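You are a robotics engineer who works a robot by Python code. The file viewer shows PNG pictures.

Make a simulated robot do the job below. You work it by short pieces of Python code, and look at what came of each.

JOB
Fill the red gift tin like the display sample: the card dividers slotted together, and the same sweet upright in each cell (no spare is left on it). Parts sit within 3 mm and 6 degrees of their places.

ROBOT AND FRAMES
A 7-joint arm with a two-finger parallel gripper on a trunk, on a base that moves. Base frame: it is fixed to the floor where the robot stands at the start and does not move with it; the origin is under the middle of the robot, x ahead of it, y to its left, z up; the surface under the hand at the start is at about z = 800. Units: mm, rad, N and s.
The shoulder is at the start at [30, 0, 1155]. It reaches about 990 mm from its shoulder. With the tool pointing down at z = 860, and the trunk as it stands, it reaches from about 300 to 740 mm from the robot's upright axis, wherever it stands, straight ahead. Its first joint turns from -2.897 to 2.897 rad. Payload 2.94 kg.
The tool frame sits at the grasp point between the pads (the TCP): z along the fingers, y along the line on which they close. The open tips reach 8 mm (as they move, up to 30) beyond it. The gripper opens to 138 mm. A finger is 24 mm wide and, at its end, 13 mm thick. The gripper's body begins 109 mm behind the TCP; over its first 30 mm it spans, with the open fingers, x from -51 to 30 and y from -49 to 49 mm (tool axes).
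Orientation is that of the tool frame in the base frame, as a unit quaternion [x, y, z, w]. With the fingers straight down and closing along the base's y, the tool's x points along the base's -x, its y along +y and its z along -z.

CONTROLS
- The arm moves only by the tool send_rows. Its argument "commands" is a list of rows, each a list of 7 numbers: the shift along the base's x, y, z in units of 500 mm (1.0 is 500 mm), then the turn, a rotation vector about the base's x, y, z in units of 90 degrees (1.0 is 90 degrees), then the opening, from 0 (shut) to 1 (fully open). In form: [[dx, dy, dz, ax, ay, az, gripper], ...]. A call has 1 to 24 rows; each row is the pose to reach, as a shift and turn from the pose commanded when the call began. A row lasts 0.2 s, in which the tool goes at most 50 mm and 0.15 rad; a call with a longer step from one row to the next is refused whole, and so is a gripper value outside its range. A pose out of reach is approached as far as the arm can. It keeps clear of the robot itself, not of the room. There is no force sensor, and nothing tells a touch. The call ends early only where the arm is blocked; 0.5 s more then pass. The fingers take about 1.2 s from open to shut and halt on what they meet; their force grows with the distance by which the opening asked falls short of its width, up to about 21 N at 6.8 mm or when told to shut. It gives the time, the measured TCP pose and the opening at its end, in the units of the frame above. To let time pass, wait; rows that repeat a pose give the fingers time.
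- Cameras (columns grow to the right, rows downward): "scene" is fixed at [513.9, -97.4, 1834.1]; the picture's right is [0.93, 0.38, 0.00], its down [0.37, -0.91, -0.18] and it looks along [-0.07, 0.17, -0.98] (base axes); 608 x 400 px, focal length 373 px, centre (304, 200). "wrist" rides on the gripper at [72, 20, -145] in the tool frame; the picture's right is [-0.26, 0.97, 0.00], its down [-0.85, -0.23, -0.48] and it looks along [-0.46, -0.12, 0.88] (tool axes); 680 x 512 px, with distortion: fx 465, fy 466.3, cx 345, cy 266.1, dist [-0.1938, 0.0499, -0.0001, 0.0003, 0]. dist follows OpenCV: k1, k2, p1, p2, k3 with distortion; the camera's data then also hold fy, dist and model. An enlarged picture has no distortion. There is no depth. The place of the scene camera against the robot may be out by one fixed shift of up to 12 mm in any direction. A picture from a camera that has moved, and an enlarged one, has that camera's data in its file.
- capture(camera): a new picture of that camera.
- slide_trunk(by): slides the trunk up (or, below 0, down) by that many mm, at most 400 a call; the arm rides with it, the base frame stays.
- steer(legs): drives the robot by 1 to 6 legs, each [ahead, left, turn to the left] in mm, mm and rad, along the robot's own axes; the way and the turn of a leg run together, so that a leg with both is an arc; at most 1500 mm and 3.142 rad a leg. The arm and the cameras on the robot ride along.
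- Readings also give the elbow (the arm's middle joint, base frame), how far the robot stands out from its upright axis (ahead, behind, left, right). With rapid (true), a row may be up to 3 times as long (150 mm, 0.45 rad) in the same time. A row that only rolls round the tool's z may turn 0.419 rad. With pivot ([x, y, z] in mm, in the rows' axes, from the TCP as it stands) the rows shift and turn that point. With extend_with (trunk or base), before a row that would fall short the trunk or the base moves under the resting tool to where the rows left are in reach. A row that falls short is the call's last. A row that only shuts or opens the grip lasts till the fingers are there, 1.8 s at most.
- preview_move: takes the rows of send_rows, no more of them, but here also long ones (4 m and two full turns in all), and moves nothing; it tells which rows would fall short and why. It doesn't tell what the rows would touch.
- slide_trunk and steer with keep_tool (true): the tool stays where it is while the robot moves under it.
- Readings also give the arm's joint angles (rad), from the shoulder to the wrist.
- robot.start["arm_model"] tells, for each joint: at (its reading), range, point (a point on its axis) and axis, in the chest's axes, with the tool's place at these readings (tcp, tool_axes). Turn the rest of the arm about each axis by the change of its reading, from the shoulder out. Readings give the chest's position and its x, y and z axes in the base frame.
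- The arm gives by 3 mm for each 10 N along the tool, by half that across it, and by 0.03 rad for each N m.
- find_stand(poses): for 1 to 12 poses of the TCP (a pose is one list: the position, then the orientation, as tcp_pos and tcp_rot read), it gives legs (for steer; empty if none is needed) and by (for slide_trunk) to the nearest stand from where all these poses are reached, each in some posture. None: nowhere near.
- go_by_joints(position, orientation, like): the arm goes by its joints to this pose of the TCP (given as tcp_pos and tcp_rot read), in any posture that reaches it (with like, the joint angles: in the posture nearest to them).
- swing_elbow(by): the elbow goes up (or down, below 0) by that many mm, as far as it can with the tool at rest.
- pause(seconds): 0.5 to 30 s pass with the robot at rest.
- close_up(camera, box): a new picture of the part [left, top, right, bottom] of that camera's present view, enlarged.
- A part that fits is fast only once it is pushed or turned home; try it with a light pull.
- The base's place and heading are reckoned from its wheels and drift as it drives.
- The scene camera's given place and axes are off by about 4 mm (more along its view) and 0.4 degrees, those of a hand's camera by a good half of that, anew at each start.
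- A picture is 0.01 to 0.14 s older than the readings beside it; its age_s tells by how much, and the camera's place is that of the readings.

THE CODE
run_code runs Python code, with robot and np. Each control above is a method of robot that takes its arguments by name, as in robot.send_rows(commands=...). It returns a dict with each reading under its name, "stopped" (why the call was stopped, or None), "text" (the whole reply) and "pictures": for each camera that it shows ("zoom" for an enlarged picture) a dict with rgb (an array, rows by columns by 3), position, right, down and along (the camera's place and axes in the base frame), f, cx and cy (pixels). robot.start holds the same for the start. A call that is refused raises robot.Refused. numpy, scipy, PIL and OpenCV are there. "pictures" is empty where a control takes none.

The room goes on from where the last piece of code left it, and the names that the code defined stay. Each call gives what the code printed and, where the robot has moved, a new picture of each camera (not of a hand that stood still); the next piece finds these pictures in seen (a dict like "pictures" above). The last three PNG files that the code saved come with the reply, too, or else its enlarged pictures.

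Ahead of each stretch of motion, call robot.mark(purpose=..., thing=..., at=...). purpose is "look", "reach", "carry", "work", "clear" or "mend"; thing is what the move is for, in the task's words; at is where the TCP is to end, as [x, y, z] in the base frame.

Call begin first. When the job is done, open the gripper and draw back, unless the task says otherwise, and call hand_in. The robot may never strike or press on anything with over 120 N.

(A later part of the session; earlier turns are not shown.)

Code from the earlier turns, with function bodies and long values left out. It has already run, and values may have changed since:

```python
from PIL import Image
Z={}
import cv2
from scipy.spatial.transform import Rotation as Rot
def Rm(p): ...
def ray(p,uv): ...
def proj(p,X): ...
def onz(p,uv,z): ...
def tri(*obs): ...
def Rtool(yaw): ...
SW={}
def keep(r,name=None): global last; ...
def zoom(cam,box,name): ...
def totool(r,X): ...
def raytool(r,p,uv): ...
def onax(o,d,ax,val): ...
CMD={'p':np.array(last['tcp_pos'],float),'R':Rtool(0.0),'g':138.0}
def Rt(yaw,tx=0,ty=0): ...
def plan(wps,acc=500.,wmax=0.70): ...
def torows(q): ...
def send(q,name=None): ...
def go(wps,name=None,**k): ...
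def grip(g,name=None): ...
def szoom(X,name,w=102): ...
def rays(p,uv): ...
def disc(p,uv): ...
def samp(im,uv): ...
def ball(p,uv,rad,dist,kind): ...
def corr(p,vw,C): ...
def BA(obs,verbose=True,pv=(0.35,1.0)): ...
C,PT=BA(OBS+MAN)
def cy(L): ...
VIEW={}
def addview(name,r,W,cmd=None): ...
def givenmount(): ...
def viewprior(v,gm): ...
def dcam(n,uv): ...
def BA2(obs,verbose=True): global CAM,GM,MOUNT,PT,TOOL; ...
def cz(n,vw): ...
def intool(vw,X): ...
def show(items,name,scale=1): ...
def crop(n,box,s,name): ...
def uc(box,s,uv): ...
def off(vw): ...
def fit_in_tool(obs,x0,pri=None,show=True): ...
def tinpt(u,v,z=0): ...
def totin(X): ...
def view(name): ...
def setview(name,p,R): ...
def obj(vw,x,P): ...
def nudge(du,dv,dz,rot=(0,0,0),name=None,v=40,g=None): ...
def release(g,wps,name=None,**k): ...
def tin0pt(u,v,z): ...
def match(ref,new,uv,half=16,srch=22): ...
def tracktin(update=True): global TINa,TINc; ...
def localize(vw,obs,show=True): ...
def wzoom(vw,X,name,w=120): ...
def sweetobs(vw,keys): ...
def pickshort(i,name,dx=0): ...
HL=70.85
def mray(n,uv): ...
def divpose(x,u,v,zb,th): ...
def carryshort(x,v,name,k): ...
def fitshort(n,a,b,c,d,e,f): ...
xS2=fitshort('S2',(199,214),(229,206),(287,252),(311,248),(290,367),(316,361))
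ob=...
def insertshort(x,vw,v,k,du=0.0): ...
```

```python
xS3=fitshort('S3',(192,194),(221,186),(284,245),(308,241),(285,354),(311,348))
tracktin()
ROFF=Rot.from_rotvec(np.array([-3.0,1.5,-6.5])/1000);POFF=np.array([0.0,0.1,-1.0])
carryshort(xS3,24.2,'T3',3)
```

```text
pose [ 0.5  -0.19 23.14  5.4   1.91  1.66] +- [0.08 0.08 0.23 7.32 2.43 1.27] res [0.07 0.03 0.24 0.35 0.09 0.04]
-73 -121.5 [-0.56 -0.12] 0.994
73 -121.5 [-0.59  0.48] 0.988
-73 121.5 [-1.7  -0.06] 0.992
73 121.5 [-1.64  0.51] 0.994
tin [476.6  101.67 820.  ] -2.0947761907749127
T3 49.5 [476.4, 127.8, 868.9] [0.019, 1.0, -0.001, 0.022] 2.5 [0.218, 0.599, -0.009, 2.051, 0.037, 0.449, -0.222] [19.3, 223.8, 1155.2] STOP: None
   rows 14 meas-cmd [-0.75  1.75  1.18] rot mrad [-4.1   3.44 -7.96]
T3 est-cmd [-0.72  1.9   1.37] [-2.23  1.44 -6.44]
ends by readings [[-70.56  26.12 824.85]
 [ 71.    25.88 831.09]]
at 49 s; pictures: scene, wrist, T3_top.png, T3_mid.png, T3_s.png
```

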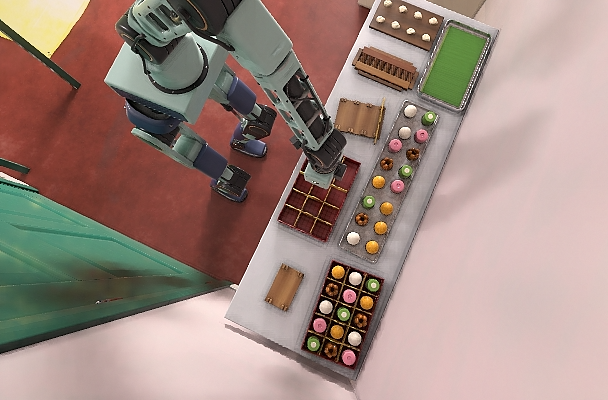

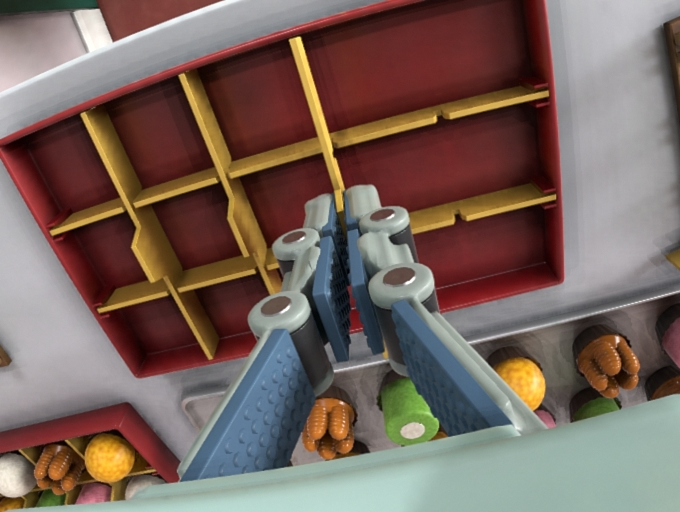

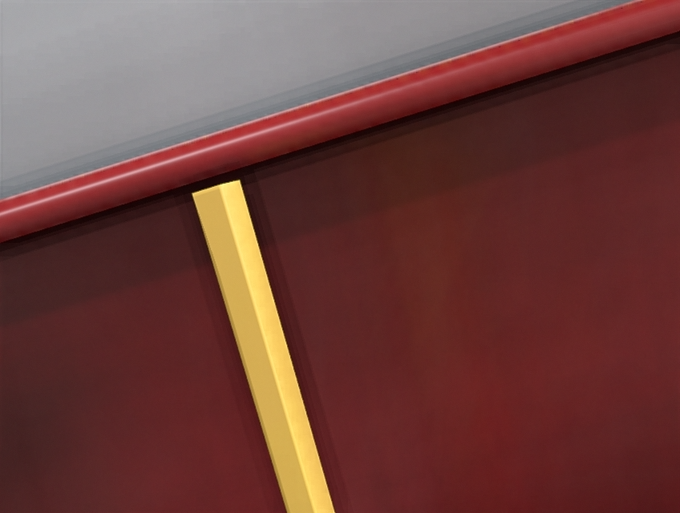

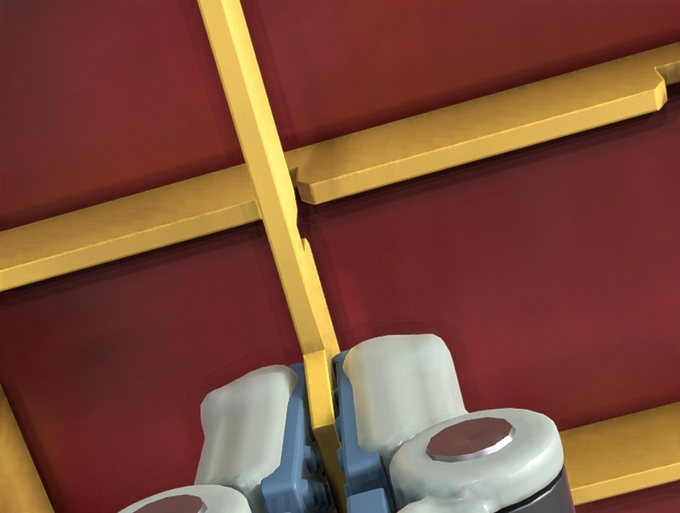

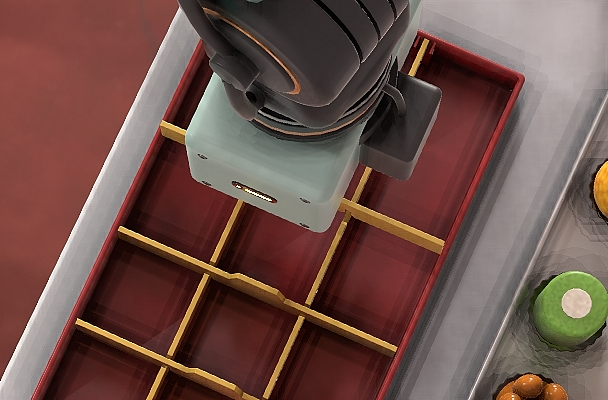

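```python
ob=sweetobs('T3',['G3'])
ob+=[('T3_mid',(310,184),tinpt(-25.5,27.7,819.5),0.3),('T3_mid',(314,204),tinpt(-23.1,27.7,819.5),0.3),('T3_mid',(654,89),tinpt(-25.5,69,819.5),0.3),('T3_mid',(659,110),tinpt(-23.1,69,819.5),0.3)]
localize('T3',ob)
print('ends',totin(obj('T3',xS3,[[HL,0,18],[-HL,0,18],[24.2,0,18],[-24.2,0,18],[HL,0,0],[-HL,0,0]])))
for uv in [(220,172),(600,54),(50,226)]: print(uv,totin(onz(cz('T3_top','T3'),uv,820)))
print('scene ends',totin(onz(cz('T3_s','S'),(163,124),842)),totin(onz(cz('T3_s','S'),(444,244),848)))
```

```text
T3 corr [ 0.12 -1.11 -0.48 -0.57 -0.18  2.79] res [0.13 0.05 0.15 0.39 0.56] true-cmd [-0.6   0.79  0.89] [-2.8   1.25 -3.65]
ends [[-70.4   24.79 824.36]
 [ 71.16  24.96 830.62]
 [-23.79  24.85 826.42]
 [ 24.56  24.9  828.56]
 [-71.19  24.88 842.34]
 [ 70.37  25.05 848.61]]
(220, 172) [-71.41  24.24 820.  ]
(600, 54) [-71.42  59.95 820.  ]
(50, 226) [-71.3    7.62 820.  ]
scene ends [-69.89  25.23 842.  ] [ 70.78  25.44 848.  ]
at 49 s; pictures: T3_G3.png
```

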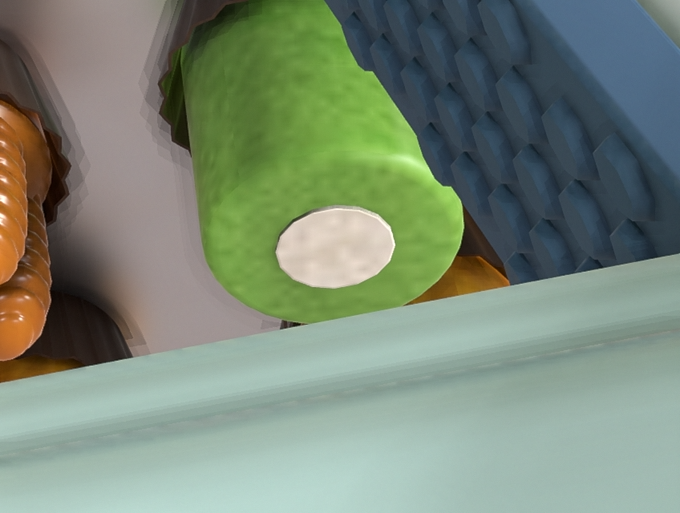

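```python
def insertshort(x,vw,v,k,du=0.0):
    op,oR=off(vw);W=[]
    for (u,z,th,sp,oz) in [(0.6,821.3,-44,18,op[2]),(-0.7,818.5,-44,16,op[2]),(-0.7,815.5,-25,16,op[2]),(-0.3,810,0,20,op[2]*.5),(-0.1,801.0,0,25,min(op[2],0)*.2+max(op[2],0)*.5)]:
        p,R=divpose(x,u+du,v,z,th);W.append(dict(p=p-np.r_[op[:2],oz],R=oR.inv()*R,v=sp))
    robot.mark(purpose='work',thing='short card divider %d into the slots of the long dividers'%k,at=[float(a) for a in p])
    n='U%d'%k
    go(W,n);view(n);setview(n,*viewprior(VIEW[n],GM))
    print('ends by readings',totin(obj(n,x,[[HL,0,18],[-HL,0,18]])))
    zoom('wrist',[250,0,400,112],n+'_top');zoom('wrist',[250,95,440,235],n+'_mid')
    szoom(tinpt(0,v,835),n+'_s')
insertshort(xS3,'T3',24.2,3,du=0.2)
```

```text
U3 51.3 [477.6, 125.7, 842.5] [0.019, 1.0, 0.003, 0.004] 2.5 [0.213, 0.681, -0.016, 2.004, 0.031, 0.454, -0.216] [19.1, 223.8, 1155.3] STOP: None
   rows 7 meas-cmd [-1.06  0.36  0.8 ] rot mrad [ 3.13 -4.93 -5.08]
U3 est-cmd [-0.73  0.37  1.76] [ 2.23 -4.75 -5.24]
ends by readings [[-70.62  24.23 801.9 ]
 [ 71.08  23.76 802.73]]
at 51 s; pictures: scene, wrist, U3_top.png, U3_mid.png, U3_s.png
```

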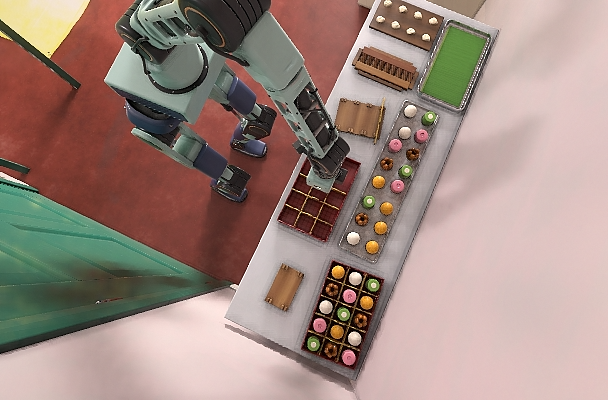

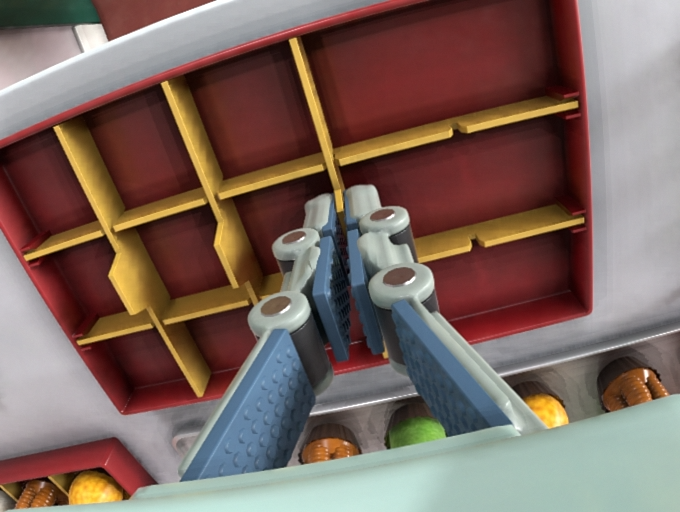

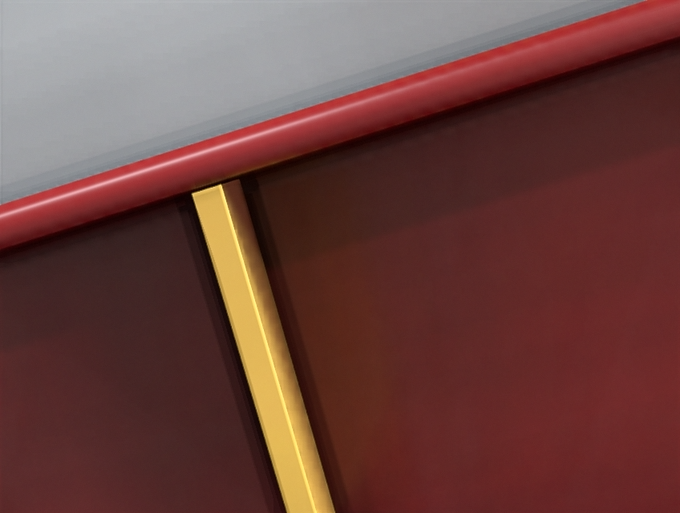

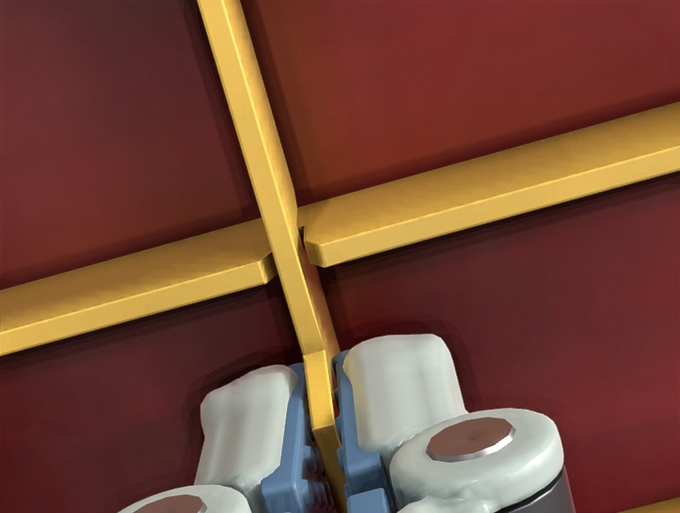

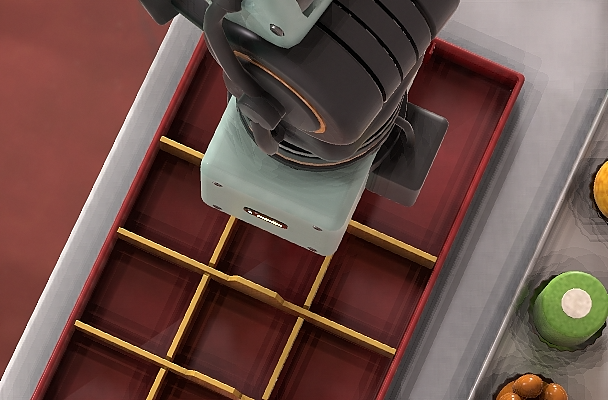

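```python
robot.mark(purpose='clear',thing='short card divider 3',at=[478,126,890])
grip(20,'relS3')
ROFF=Rot.from_rotvec(np.array([-1.0,-0.5,-1.0])/1000)
pickshort(3,'S4')
```

```text
relS3 52.0 [476.9, 126.4, 840.9] [0.019, 1.0, 0.002, 0.002] 19.7 [0.211, 0.682, -0.016, 2.004, 0.031, 0.45, -0.215] [19.3, 223.7, 1155.1] STOP: None
   rows 1 meas-cmd [-1.76  1.06 -0.8 ] rot mrad [ 1.2  -0.9  -5.08]
S4 55.9 [558.9, 361.1, 846.2] [0.649, 0.761, 0.001, 0.001] 2.4 [-0.508, 0.853, -0.332, 1.663, 0.393, 0.691, 1.388] [19.4, 223.7, 1155.2] STOP: None
   rows 15 meas-cmd [ 0.16 -0.31  0.2 ] rot mrad [-0.77 -3.32 -3.21]
S4 est-cmd [ 0.37 -0.28  0.66] [-1.47 -3.11 -3.33]
at 56 s; pictures: scene, wrist, S4_top.png, S4_mid.png, S4_bot.png
```

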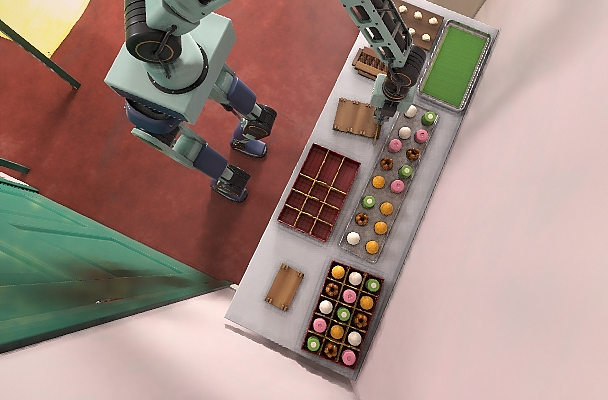

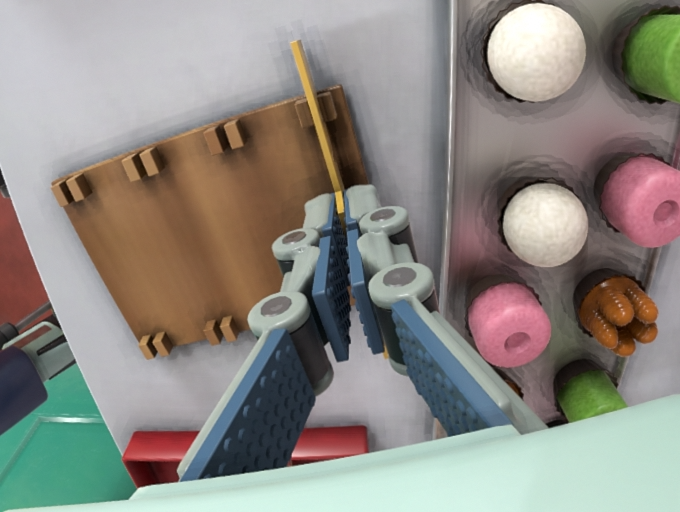

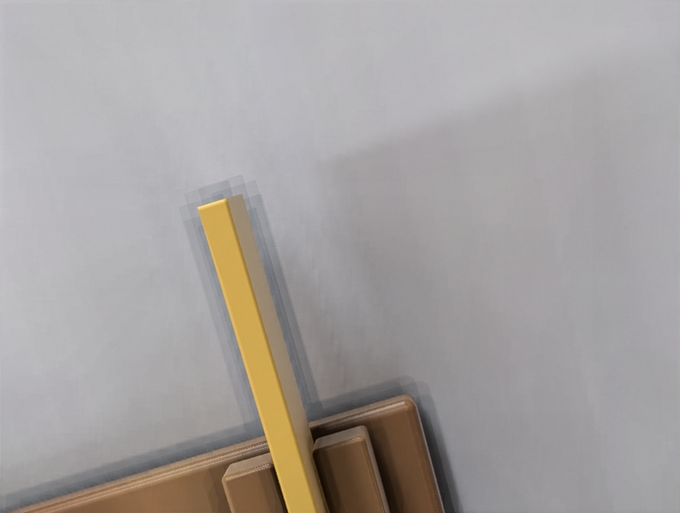

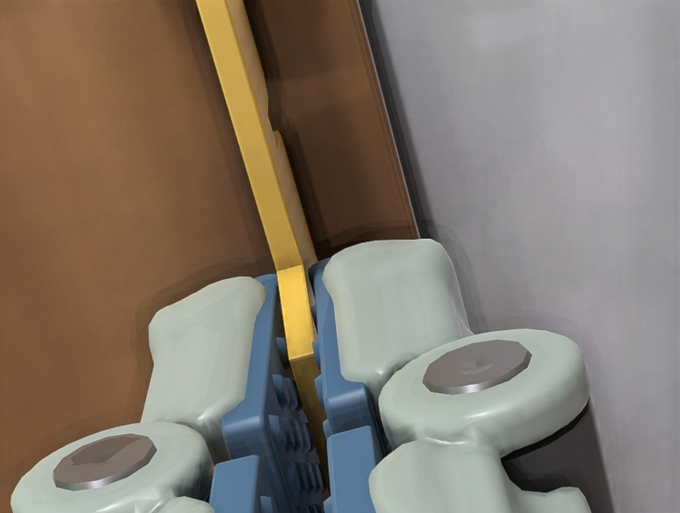

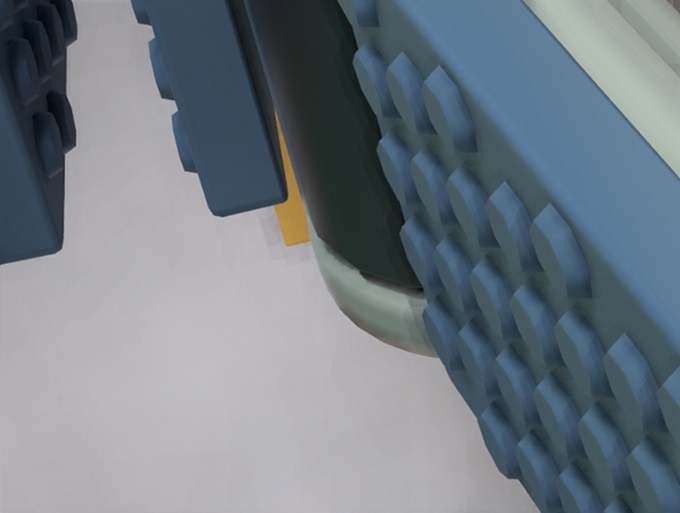

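```python
xS4=fitshort('S4',(197,208),(227,201),(286,247),(310,243),(288,361),(314,355))
ob4=sweetobs('S4',['W1','W2']);localize('S4',ob4)
zoom('wrist',[455,265,565,380],'S4_P2');zoom('wrist',[565,255,675,370],'S4_B1');zoom('wrist',[580,140,680,260],'S4_P1')
tracktin()
ROFF=Rot.from_rotvec(np.array([-3.0,1.5,-6.0])/1000);POFF=np.array([-0.3,0.3,-0.3])
carryshort(xS4,72.5,'T4',4)
```

```text
pose [-0.62 -0.21 24.23  4.14  1.63  1.7 ] +- [0.09 0.08 0.24 7.24 2.46 1.28] res [0.12 0.09 0.25 0.33 0.07 0.04]
S4 corr [-0.62  0.97 -0.66  0.09  0.29  0.35] res [0.01 0.04] true-cmd [-0.25  0.69 -0.01] [-1.38 -2.83 -2.98]
-73 -121.5 [-0.61 -0.15] 0.992
73 -121.5 [-0.6   0.54] 0.988
-73 121.5 [-1.79 -0.19] 0.993
73 121.5 [-1.68  0.52] 0.996
tin [476.56 101.64 820.  ] -2.0758209227686937
T4 59.1 [477.6, 175.1, 869.1] [0.017, 1.0, 0.0, 0.024] 2.4 [0.094, 0.59, -0.021, 2.075, 0.044, 0.429, -0.117] [19.5, 223.7, 1155.2] STOP: None
   rows 14 meas-cmd [-0.38  0.96  1.04] rot mrad [-2.26 -0.88 -3.75]
T4 est-cmd [0.18 1.27 1.04] [-1.8  -1.44 -3.93]
ends by readings [[-69.2   73.52 823.63]
 [ 72.34  73.57 830.27]]
at 59 s; pictures: scene, wrist, T4_top.png, T4_mid.png, T4_s.png
```

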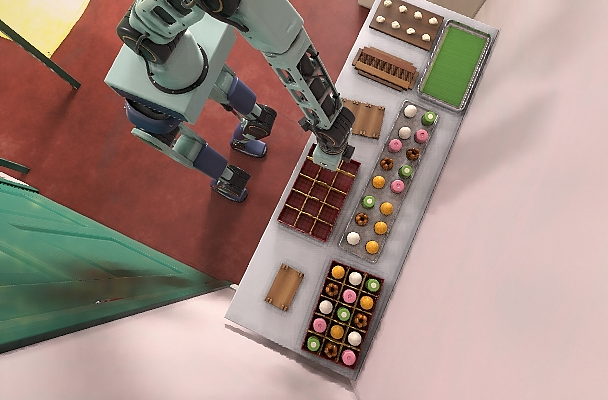

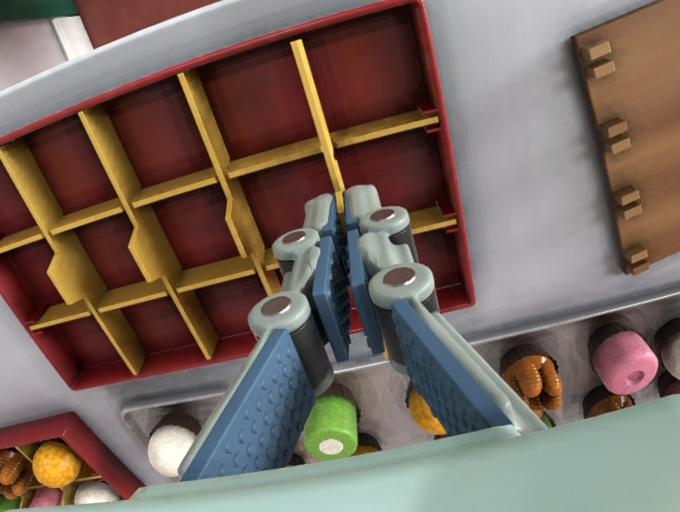

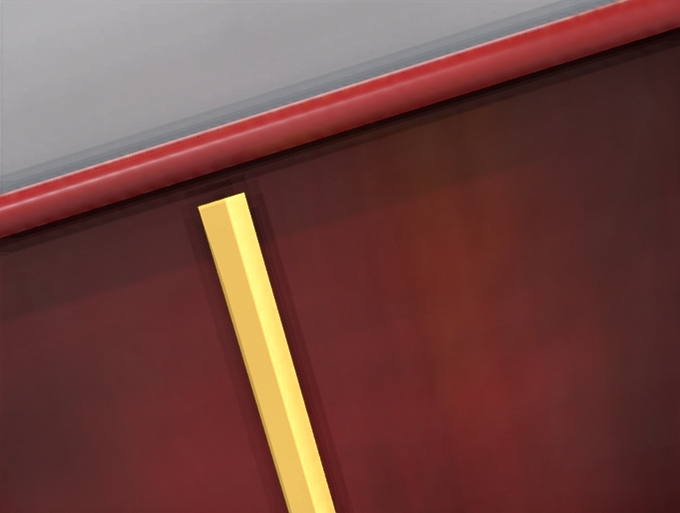

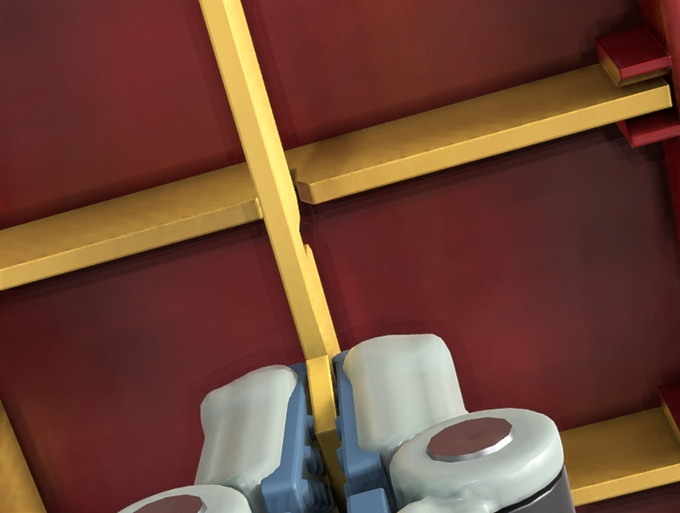

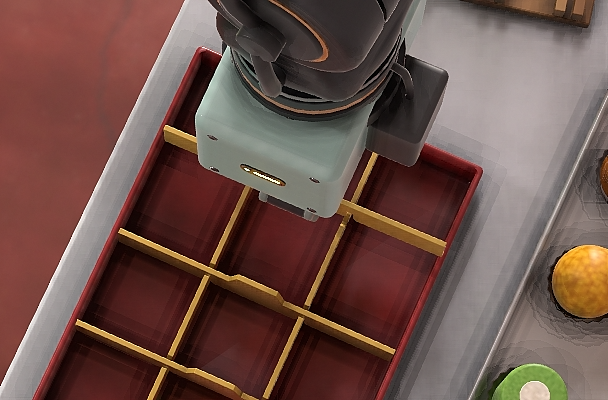

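```python
ob=sweetobs('T4',['G3'])
ob+=[('T4_mid',(310,183),tinpt(-25.5,76,819.5),0.3),('T4_mid',(314,204),tinpt(-23.1,76,819.5),0.3),('T4_mid',(667,85),tinpt(-25.5,119.1,819.5),0.3),('T4_mid',(672,106),tinpt(-23.1,119.1,819.5),0.3)]
localize('T4',ob)
E=totin(obj('T4',xS4,[[HL,0,18],[-HL,0,18],[24.2,0,18],[-24.2,0,18],[HL,0,0],[-HL,0,0]]));print('ends',E)
wl=[totin(onz(cz('T4_top','T4'),uv,820)) for uv in [(220,167),(600,50),(50,220)]];print(wl)
print('scene ends',totin(onz(cz('T4_s','S'),(165,128),841.5)),totin(onz(cz('T4_s','S'),(446,245),848)))
zoom('wrist',[490,335,580,420],'T4_B2');zoom('wrist',[575,310,670,400],'T4_P2')
```

```text
T4 corr [ 0.17 -0.4  -1.18  0.04  0.52  0.48] res [0.06 0.17 0.1  0.08 0.19] true-cmd [ 0.35  0.87 -0.14] [-1.76 -0.93 -3.45]
ends [[-69.04  73.1  822.48]
 [ 72.51  73.21 829.05]
 [-22.44  73.13 824.65]
 [ 25.91  73.17 826.89]
 [-69.87  73.15 840.46]
 [ 71.67  73.26 847.03]]
[array([-71.63,  72.74, 820.  ]), array([-71.55, 108.24, 820.  ]), array([-71.61,  56.25, 820.  ])]
scene ends [-68.91  72.42 841.5 ] [ 72.23  72.99 848.  ]
at 59 s; pictures: T4_G3.png, T4_B2.png, T4_P2.png
```

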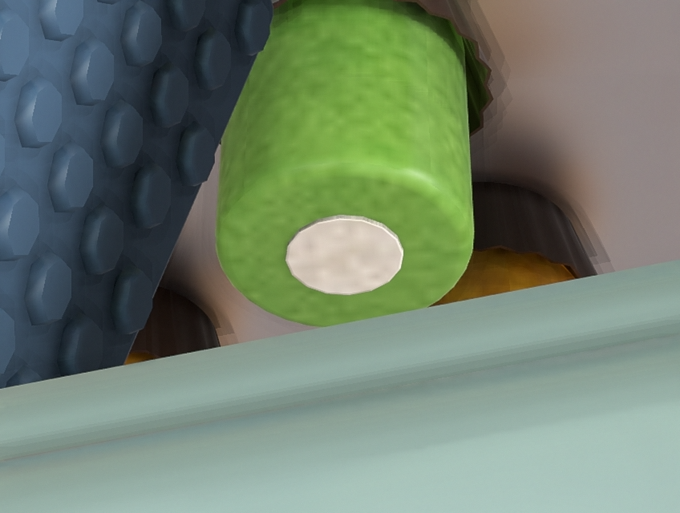

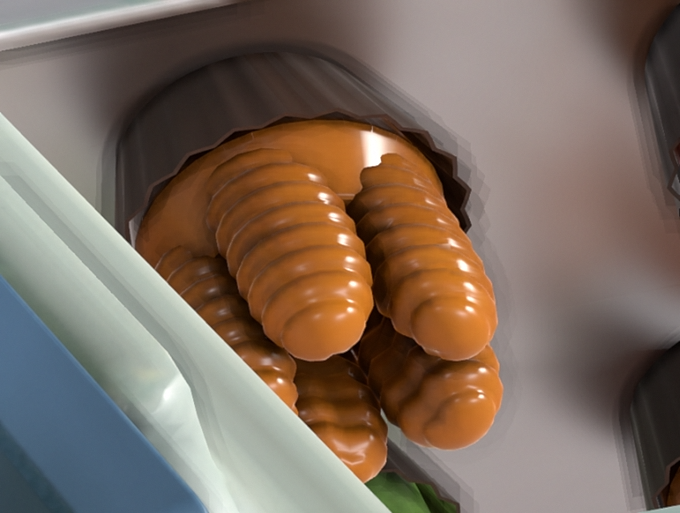

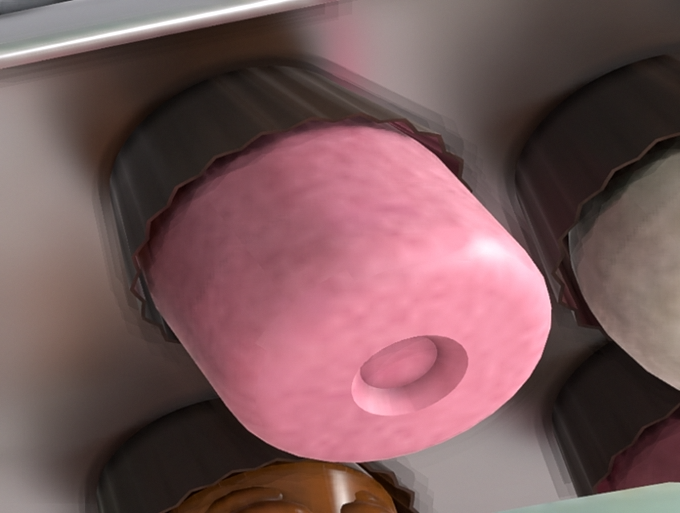

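```python
insertshort(xS4,'T4',72.5,4,du=0.1)
```

```text
U4 60.8 [477.4, 176.1, 843.6] [0.018, 1.0, 0.0, -0.001] 2.4 [0.091, 0.667, -0.024, 2.026, 0.04, 0.45, -0.113] [19.2, 223.7, 1155.2] STOP: None
   rows 7 meas-cmd [-0.79  2.56  0.34] rot mrad [-1.67  2.7  -3.21]
U4 est-cmd [-1.08  2.23  0.76] [-0.46  2.79 -2.46]
ends by readings [[-72.49  73.91 802.05]
 [ 69.21  73.81 801.52]]
at 61 s; pictures: scene, wrist, U4_top.png, U4_mid.png, U4_s.png
```

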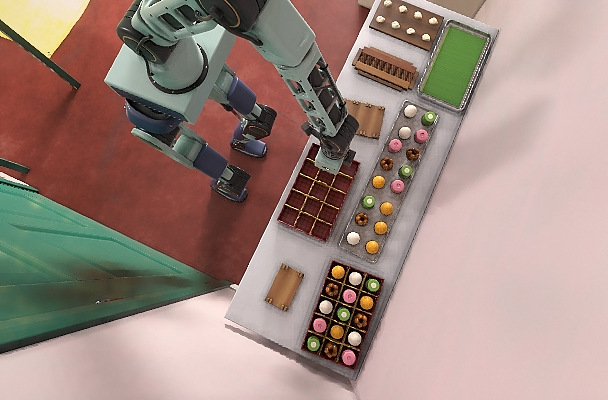

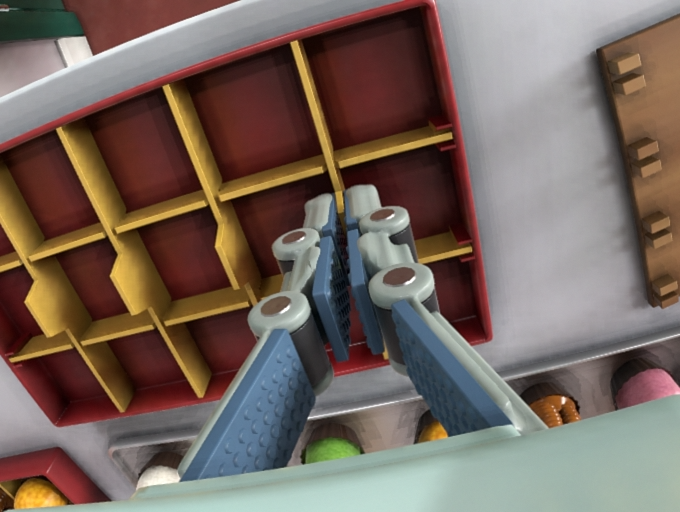

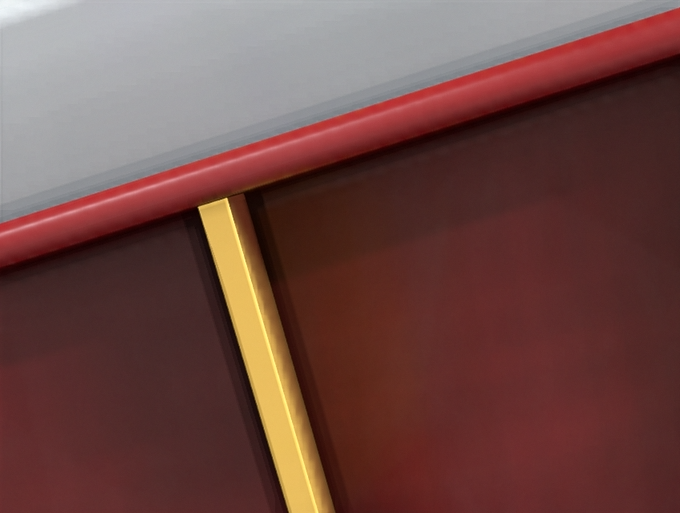

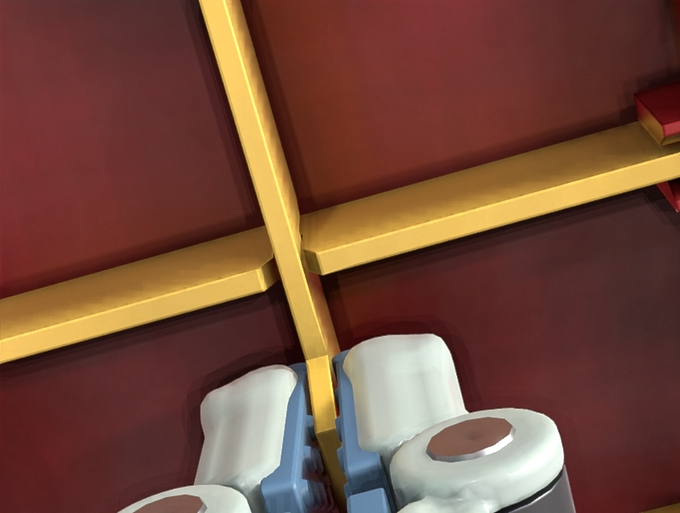

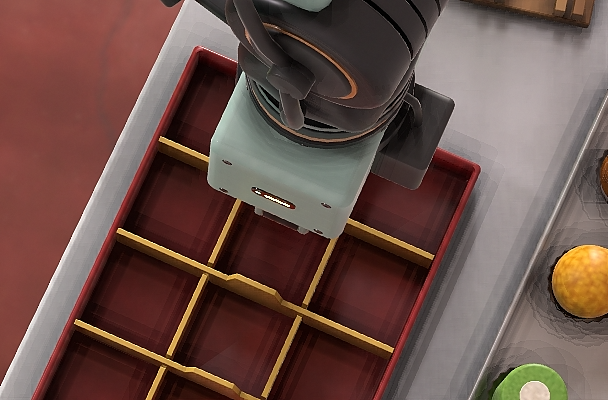

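```python
def sheet(items,name,half=55,s=3,cols=3):
    ims=[];org=[]
    for n,X in items:
        p=cz(n,'S');uv=np.round(proj(p,X)[0]).astype(int)
        im=np.pad(p['rgb'],((half,half),(half,half),(0,0)))[uv[1]:uv[1]+2*half,uv[0]:uv[0]+2*half]
        ims.append(cv2.resize(im,None,fx=s,fy=s,interpolation=cv2.INTER_CUBIC));org.append((n,uv-half))
    while len(ims)%cols: ims.append(np.zeros_like(ims[0]))
    Image.fromarray(np.vstack([np.hstack(ims[i:i+cols]) for i in range(0,len(ims),cols)])).save(name+'.png')
    def back(uv,z):
        i=int(uv[1]//(2*half*s))*cols+int(uv[0]//(2*half*s));n,o=org[i]
        px=uc(o,s,(uv[0]%(2*half*s),uv[1]%(2*half*s)));return onz(cz(n,'S'),px,z),n,px
    return back
dd=np.array([5.5,1,0])
back=sheet([('s6_tray3',SW['P1']+dd),('s6_tray2',SW['P2']+dd),('s6_tray1',SW['P3']+dd),('s6_tray2',SW['B1']+dd),('s6_tray2',SW['B2']+dd),('s6_tray0',SW['B3']+dd),('s6_samp0',[608,-132,835]),('s6_samp1',[704,-182,835]),('s6_samp1',[654,-278,835])],'a')
Image.fromarray(np.hstack([Z['S4_P2']['rgb'],Z['S4_B1']['rgb']])).save('b.png')
Image.fromarray(Z['S4_P1']['rgb']).save('c.png')
```

```text
at 61 s; pictures: a.png, b.png, c.png
```

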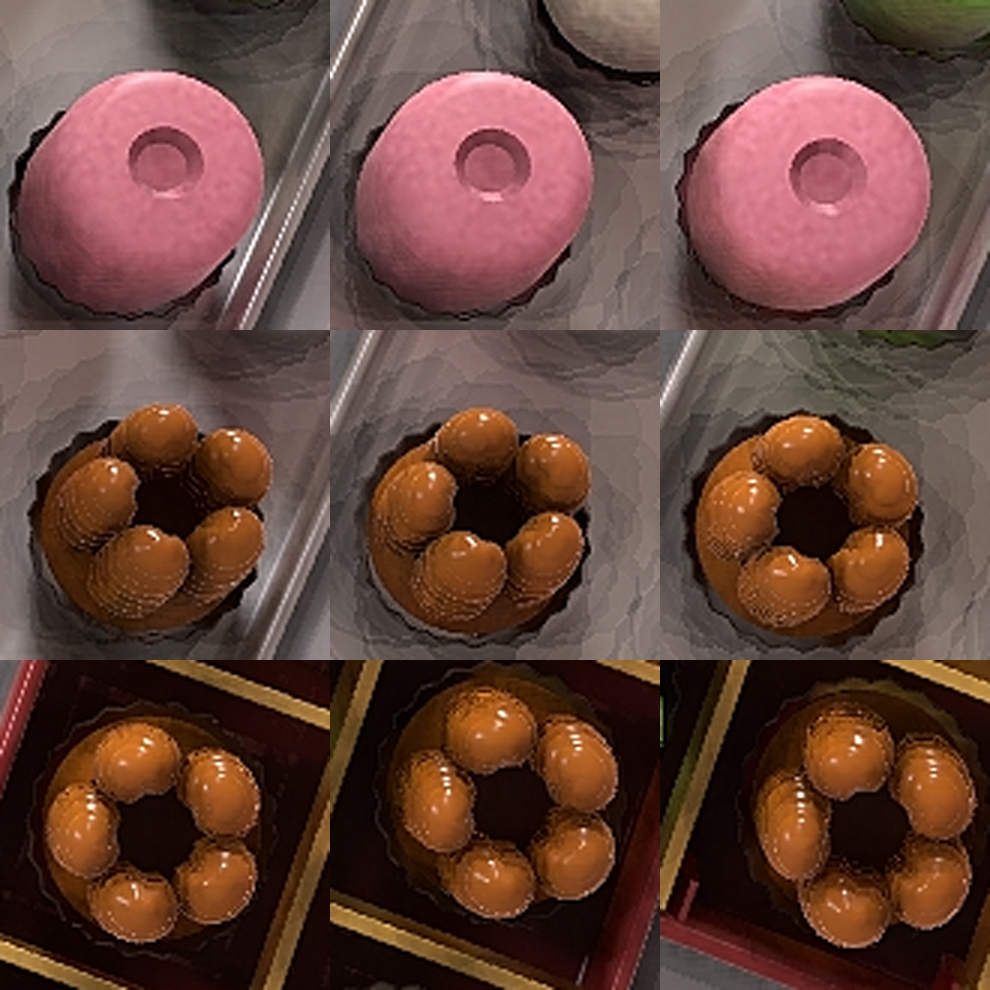

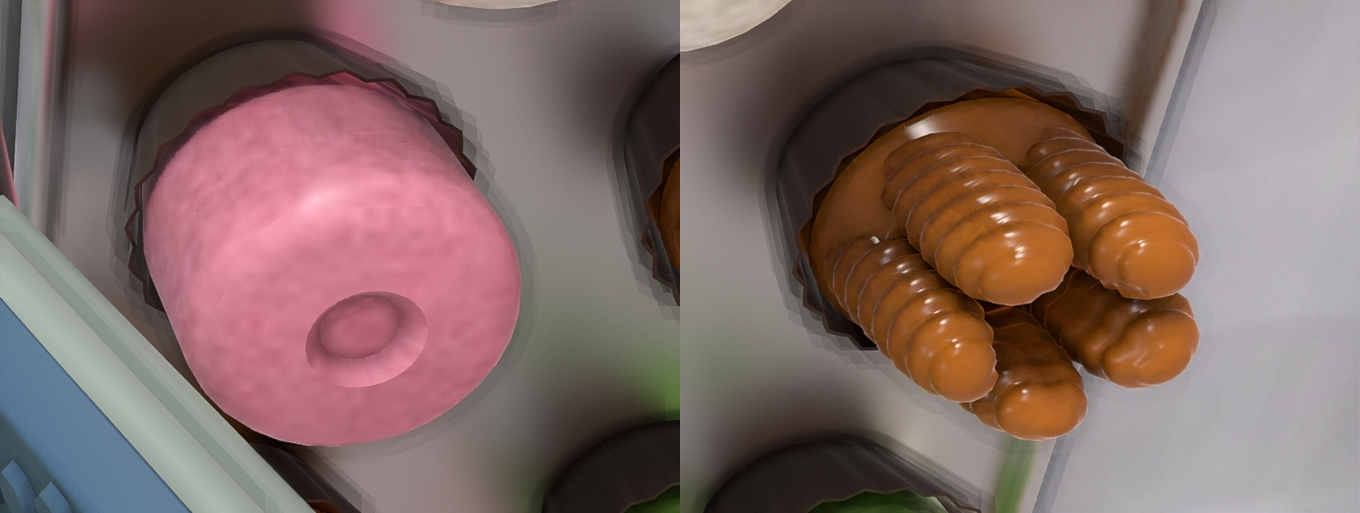

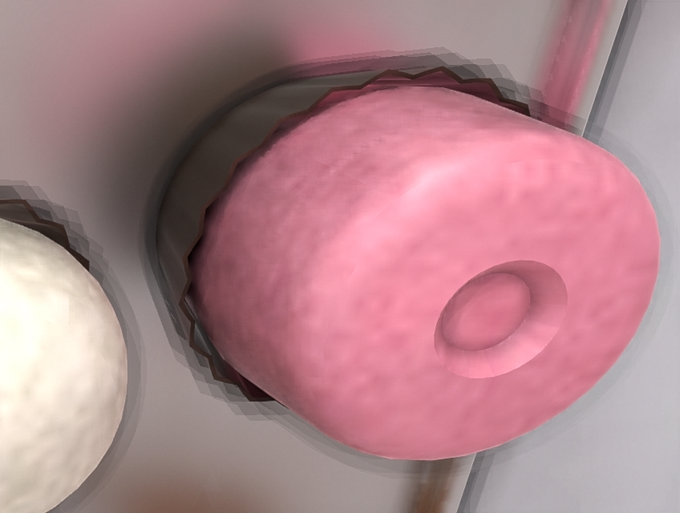

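```python
for k,uv,w in [('P1',(165.5,162),('S4_P1',(501,319))),('P2',(492.5,163),('S4_P2',(366,339))),('P3',(828,176),None)]:
    X,n,px=back(uv,838.5)
    if w: print(k,tri((cz(n,'S'),px),(cz(w[0],'S4'),w[1])))
    print(k,X);PT[k]=X
print('P2 T4',tri((cz('T4_P2','T4'),(409.5,375.5)),(cz('S4_P2','S4'),(366,339))))
pec={'B1':[(163,428),(238,458),(241,533),(160,553),(112,485)],'B2':[(482,432),(556,462),(559,538),(477,557),(430,490)],'B3':[(807,442),(885,474),(880,556),(793,577),(749,503)]}
for k,uvs in pec.items():
    P=np.array([back(uv,836)[0] for uv in uvs]);c=P.mean(0);print(k,c,np.degrees(np.arctan2(*(P-c)[:,[1,0]].T)),np.linalg.norm(P-c,axis=1));PT[k]=c
wp=[(1022,265),(1155,255),(1152,343),(1030,408),(960,362)]
print('B1 tri',tri((cz('S4_B1','S4'),np.mean(wp,0)-[680,0]),(cz('s6_tray2','S'),proj(cz('s6_tray2','S'),PT['B1'])[0])))
def width(n,vw,a,b,c):
    out=[]
    for uv in (a,b):
        o,d=ray(cz(n,vw),uv);nn=np.array([-d[1],d[0]]);nn/=np.linalg.norm(nn);out.append((np.array(c[:2])-o[:2])@nn)
    return out
print('green',width('T4_G3','T4',(218,200),(472,200),PT['G3']),'pink',width('T4_P2','T4',(190,340),(490,210),PT['P2']),width('S4_P2','S4',(160,305),(480,187),PT['P2']))
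KEYS=['W1','W2','W3','Y1','Y2','Y3','Y4','G1','G2','G3','P1','P2','P3','B1','B2','B3']
def clear(c,psi,others,g=42,r=17):
    a=np.radians(psi+90);e=np.array([np.cos(a),np.sin(a)]);f=np.array([-e[1],e[0]]);m=99
    for o in others:
        d=np.array(o[:2])-c[:2];x=abs(d@e);y=abs(d@f)
        m=min(m,np.hypot(max(g/2-x,0,x-g/2-13),max(y-12,0))-r)
    return m
for k in KEYS: print(k,PT[k],[round(clear(PT[k],ps,[PT[j] for j in KEYS if j!=k]),1) for ps in(-92,-80,-47,43,-2)])
```

```text
P1 (array([685.61, 359.71, 836.15]), array([0.01, 0.01]))
P1 [685.21 358.62 838.5 ]
P2 (array([626.5 , 304.77, 836.23]), array([0.04, 0.04]))
P2 [626.29 303.86 838.5 ]
P3 [672.45 195.1  838.5 ]
P2 T4 (array([626.45, 304.72, 836.11]), array([0.06, 0.06]))
B1 [682.5  301.56 836.  ] [ 126.3    53.58  -15.47  -89.84 -163.11] [10.64 10.44 11.07 10.81 11.08]
B2 [623.59 246.78 836.  ] [ 126.12   53.94  -15.47  -90.21 -162.57] [10.6  10.36 11.13 10.67 11.04]
B3 [614.32  73.22 836.  ] [ 123.74   52.36  -17.13  -92.92 -163.45] [10.67 11.08 10.97 11.23 11.22]
B1 tri (array([682.65, 302.07, 834.63]), array([0.08, 0.08]))
green [np.float64(15.426433825075499), np.float64(-15.440004184428426)] pink [np.float64(15.296364867051794), np.float64(-17.94348007740066)] [np.float64(16.818580057406066), np.float64(-17.82599768907713)]
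W1 [632.6  420.57 820.7 ] [np.float64(5.0), np.float64(3.6), np.float64(11.7), np.float64(10.7), np.float64(17.1)]
W2 [640.01 352.18 820.67] [np.float64(-6.1), np.float64(-5.4), np.float64(-2.5), np.float64(8.5), np.float64(-2.2)]
W3 [611.38  14.78 820.86] [np.float64(5.0), np.float64(3.5), np.float64(11.7), np.float64(10.6), np.float64(7.5)]
Y1 [620.49 188.67 820.72] [np.float64(0.7), np.float64(1.3), np.float64(3.5), np.float64(13.4), np.float64(7.2)]
Y2 [666.75 126.47 820.71] [np.float64(1.4), np.float64(1.2), np.float64(5.7), np.float64(8.9), np.float64(5.4)]
Y3 [670.36  69.87 820.72] [np.float64(5.1), np.float64(3.6), np.float64(12.1), np.float64(8.9), np.float64(5.4)]
Y4 [667.27  11.88 821.  ] [np.float64(5.0), np.float64(3.5), np.float64(11.7), np.float64(10.6), np.float64(7.1)]
G1 [688.53 417.72 839.43] [np.float64(5.0), np.float64(3.6), np.float64(11.7), np.float64(10.7), np.float64(8.2)]
G2 [679.44 243.76 839.47] [np.float64(4.9), np.float64(3.5), np.float64(2.3), np.float64(9.3), np.float64(-2.1)]
G3 [614.26 123.74 839.57] [np.float64(1.4), np.float64(1.2), np.float64(5.7), np.float64(5.6), np.float64(-0.5)]
P1 [685.21 358.62 838.5 ] [np.float64(-6.1), np.float64(-5.4), np.float64(-2.5), np.float64(8.5), np.float64(6.1)]
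P2 [626.29 303.86 838.5 ] [np.float64(5.3), np.float64(4.0), np.float64(-0.4), np.float64(11.2), np.float64(-2.2)]
P3 [672.45 195.1  838.5 ] [np.float64(0.7), np.float64(1.3), np.float64(2.3), np.float64(9.3), np.float64(-2.1)]
B1 [682.5  301.56 836.  ] [np.float64(5.3), np.float64(4.0), np.float64(11.6), np.float64(11.2), np.float64(6.1)]
B2 [623.59 246.78 836.  ] [np.float64(4.9), np.float64(3.5), np.float64(11.7), np.float64(10.5), np.float64(6.1)]
B3 [614.32  73.22 836.  ] [np.float64(5.1), np.float64(3.6), np.float64(8.0), np.float64(5.6), np.float64(-0.5)]
at 61 s; pictures: none, as the robot has not moved
```

```python
for k,uv in [('P1',(165.5,162)),('P2',(492.5,163)),('P3',(828,176))]: PT[k]=back(uv,836.2)[0]
for k,uvs in pec.items(): PT[k]=np.array([back(uv,834.6)[0] for uv in uvs]).mean(0)
POS={k:PT[k].copy() for k in KEYS}
NAME={'W':'white sweet','Y':'yellow sweet','G':'green sweet','P':'pink sweet','B':'brown pecan sweet'}
WID={'W':34,'Y':34,'G':31,'P':34,'B':30}
ZG={'W':849.0,'Y':849.0,'G':853.0,'P':852.5,'B':852.5}
OPEN=42.
def bias(p): 
    t=np.clip((p[1]-150)/220,0,1); return np.array([-0.15-0.4*t,-0.65+1.3*t,-0.55])
def est(name):
    view(name);p,R=viewprior(VIEW[name],GM);setview(name,p+bias(p),R);return TOOL[name]
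ROFF=Rot.from_rotvec(np.array([-0.5,0,-0.5])/1000)
HOLD={}
def pick(k,psi):
    tg=np.r_[POS[k][:2],ZG[k[0]]];tg=tg-bias(tg)-[0,0.5,0.2]
    robot.mark(purpose='reach',thing=NAME[k[0]],at=[float(x) for x in tg])
    p0=CMD['p'].copy()
    q=plan([dict(p=[p0[0],p0[1],898],r=20,v=170),dict(p=[tg[0],tg[1],905],R=ROFF.inv()*Rtool(psi),g=OPEN,r=20),dict(p=tg,v=90)])
    q=np.vstack([q,np.r_[q[-1][:6],WID[k[0]]-3.5]])
    r=send(q,'pick'+k);p,R=est('pk'+k)
    d=R.inv().apply(np.r_[POS[k][:2],820]-p);print('   sweet in tool',d,'gap',r['finger_gap'])
    HOLD.update(k=k,psi=psi,x=d[0],y=d[1],z=p[2],gap=r['finger_gap'])
    return r
for k in('G1','W1','P1'):
    d=(np.r_[POS[k][:2],905]-CMD['p'])/500
    print(k,robot.preview_move(commands=[[*map(float,d),0,0,(90 if k=='W1' else 45)/90,0.3]])['text'])
robot.mark(purpose='clear',thing='short card divider 4',at=[478,175,890])
grip(20,'relS4')
pick('G2',88)
zoom('wrist',[250,130,450,280],'pkG2')
tracktin()
```

```text
G1 every row is in reach
W1 every row is in reach
P1 every row is in reach
relS4 61.4 [477.4, 175.7, 843.1] [0.018, 1.0, 0.0, -0.001] 20.0 [0.093, 0.668, -0.024, 2.026, 0.04, 0.45, -0.113] [19.3, 223.8, 1155.2] STOP: None
   rows 1 meas-cmd [-0.79  2.16 -0.16] rot mrad [-1.67  2.7  -3.21]
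pickG2 65.7 [680.9, 243.8, 853.4] [-0.695, 0.719, 0.001, -0.003] 35.0 [0.138, 1.075, 0.323, 1.15, -0.346, 0.969, -1.316] [19.4, 223.7, 1155.2] STOP: None
   rows 17 meas-cmd [1.14 0.44 0.05] rot mrad [-3.23  5.7   0.47]
pkG2 est-cmd [ 0.06 -0.39 -0.32] [-1.87  4.84  0.7 ]
   sweet in tool [-0.94 -0.06 32.48] gap 35.0
-73 -121.5 [-0.88 -0.26] 0.991
73 -121.5 [-0.82  0.96] 0.992
-73 121.5 [-3.13 -0.21] 0.994
73 121.5 [-3.06  1.04] 0.99
tin [475.75 101.85 820.  ] -1.8272197578280536
at 66 s; pictures: scene, wrist, pkG2.png, nt0.png, nt1.png
```

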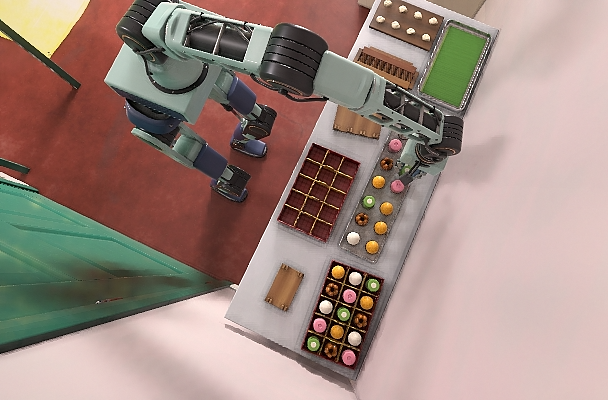

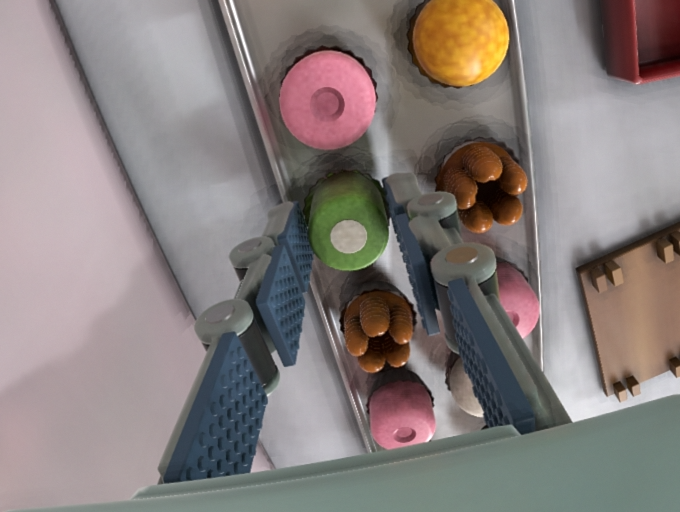

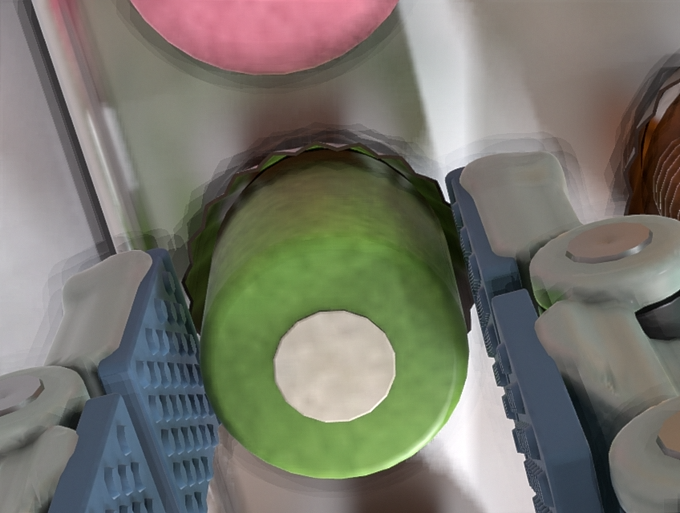

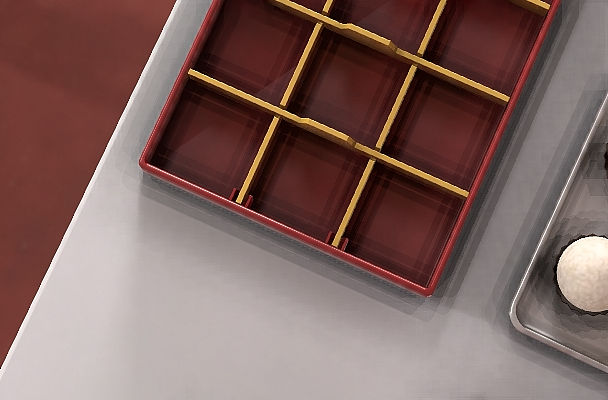

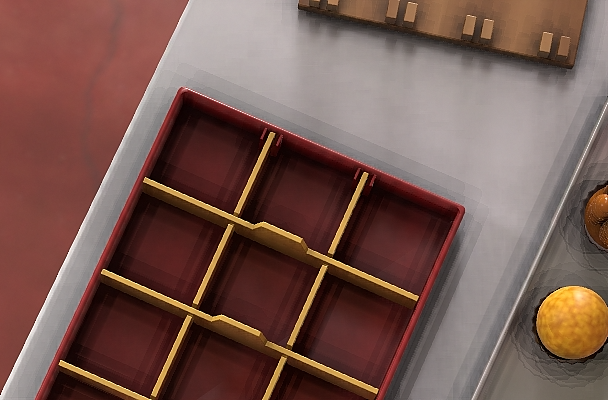

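```python
print('cap',onax(*mray('pkG2',(609,241)),0,13.14),'-> gap',2*(onax(*mray('pkG2',(609,241)),0,13.14)[1]-13.99))
print('disc',onax(*mray('pkG2',(335,366)),2,TOOL['pkG2'][0][2]-839.5))
print('tips',onax(*mray('pkG2',(164,250)),0,12),onax(*mray('pkG2',(446,176)),0,12))
print(last['text'])
szoom(POS['G2'],'sG2')
zoom('wrist',[340,160,440,260],'pkG2r');zoom('wrist',[265,180,365,280],'pkG2l')
```

```text
cap [13.14 30.93 -5.35] -> gap 33.8817318425355
disc [-0.76  0.12 12.98]
tips [ 12.   -17.57  29.87] [12.   17.29 29.67]
time_s: 65.7
tcp_pos: [680.9, 243.8, 853.4]
tcp_rot: [-0.695, 0.719, 0.001, -0.003]
finger_gap: 35.0
joint angles: [0.138, 1.075, 0.323, 1.15, -0.346, 0.969, -1.316]
elbow: [382.0, 189.2, 1296.4]
joints allow a turn about the tool's z of: [4.887, -1.92]
trunk travel left (down, up): [-375.0, 79.0]
robot x, y, heading: [21.7, 223.1, -0.002]
stands out: [710.0, 283.0, 283.0, 283.0]
chest position: [19.4, 223.7, 1155.2]
chest axes: [[1.0, -0.0009, 0.0], [0.0009, 1.0, 0.0], [0.0, 0.0, 1.0]]
at 66 s; pictures: sG2.png, pkG2r.png, pkG2l.png
```

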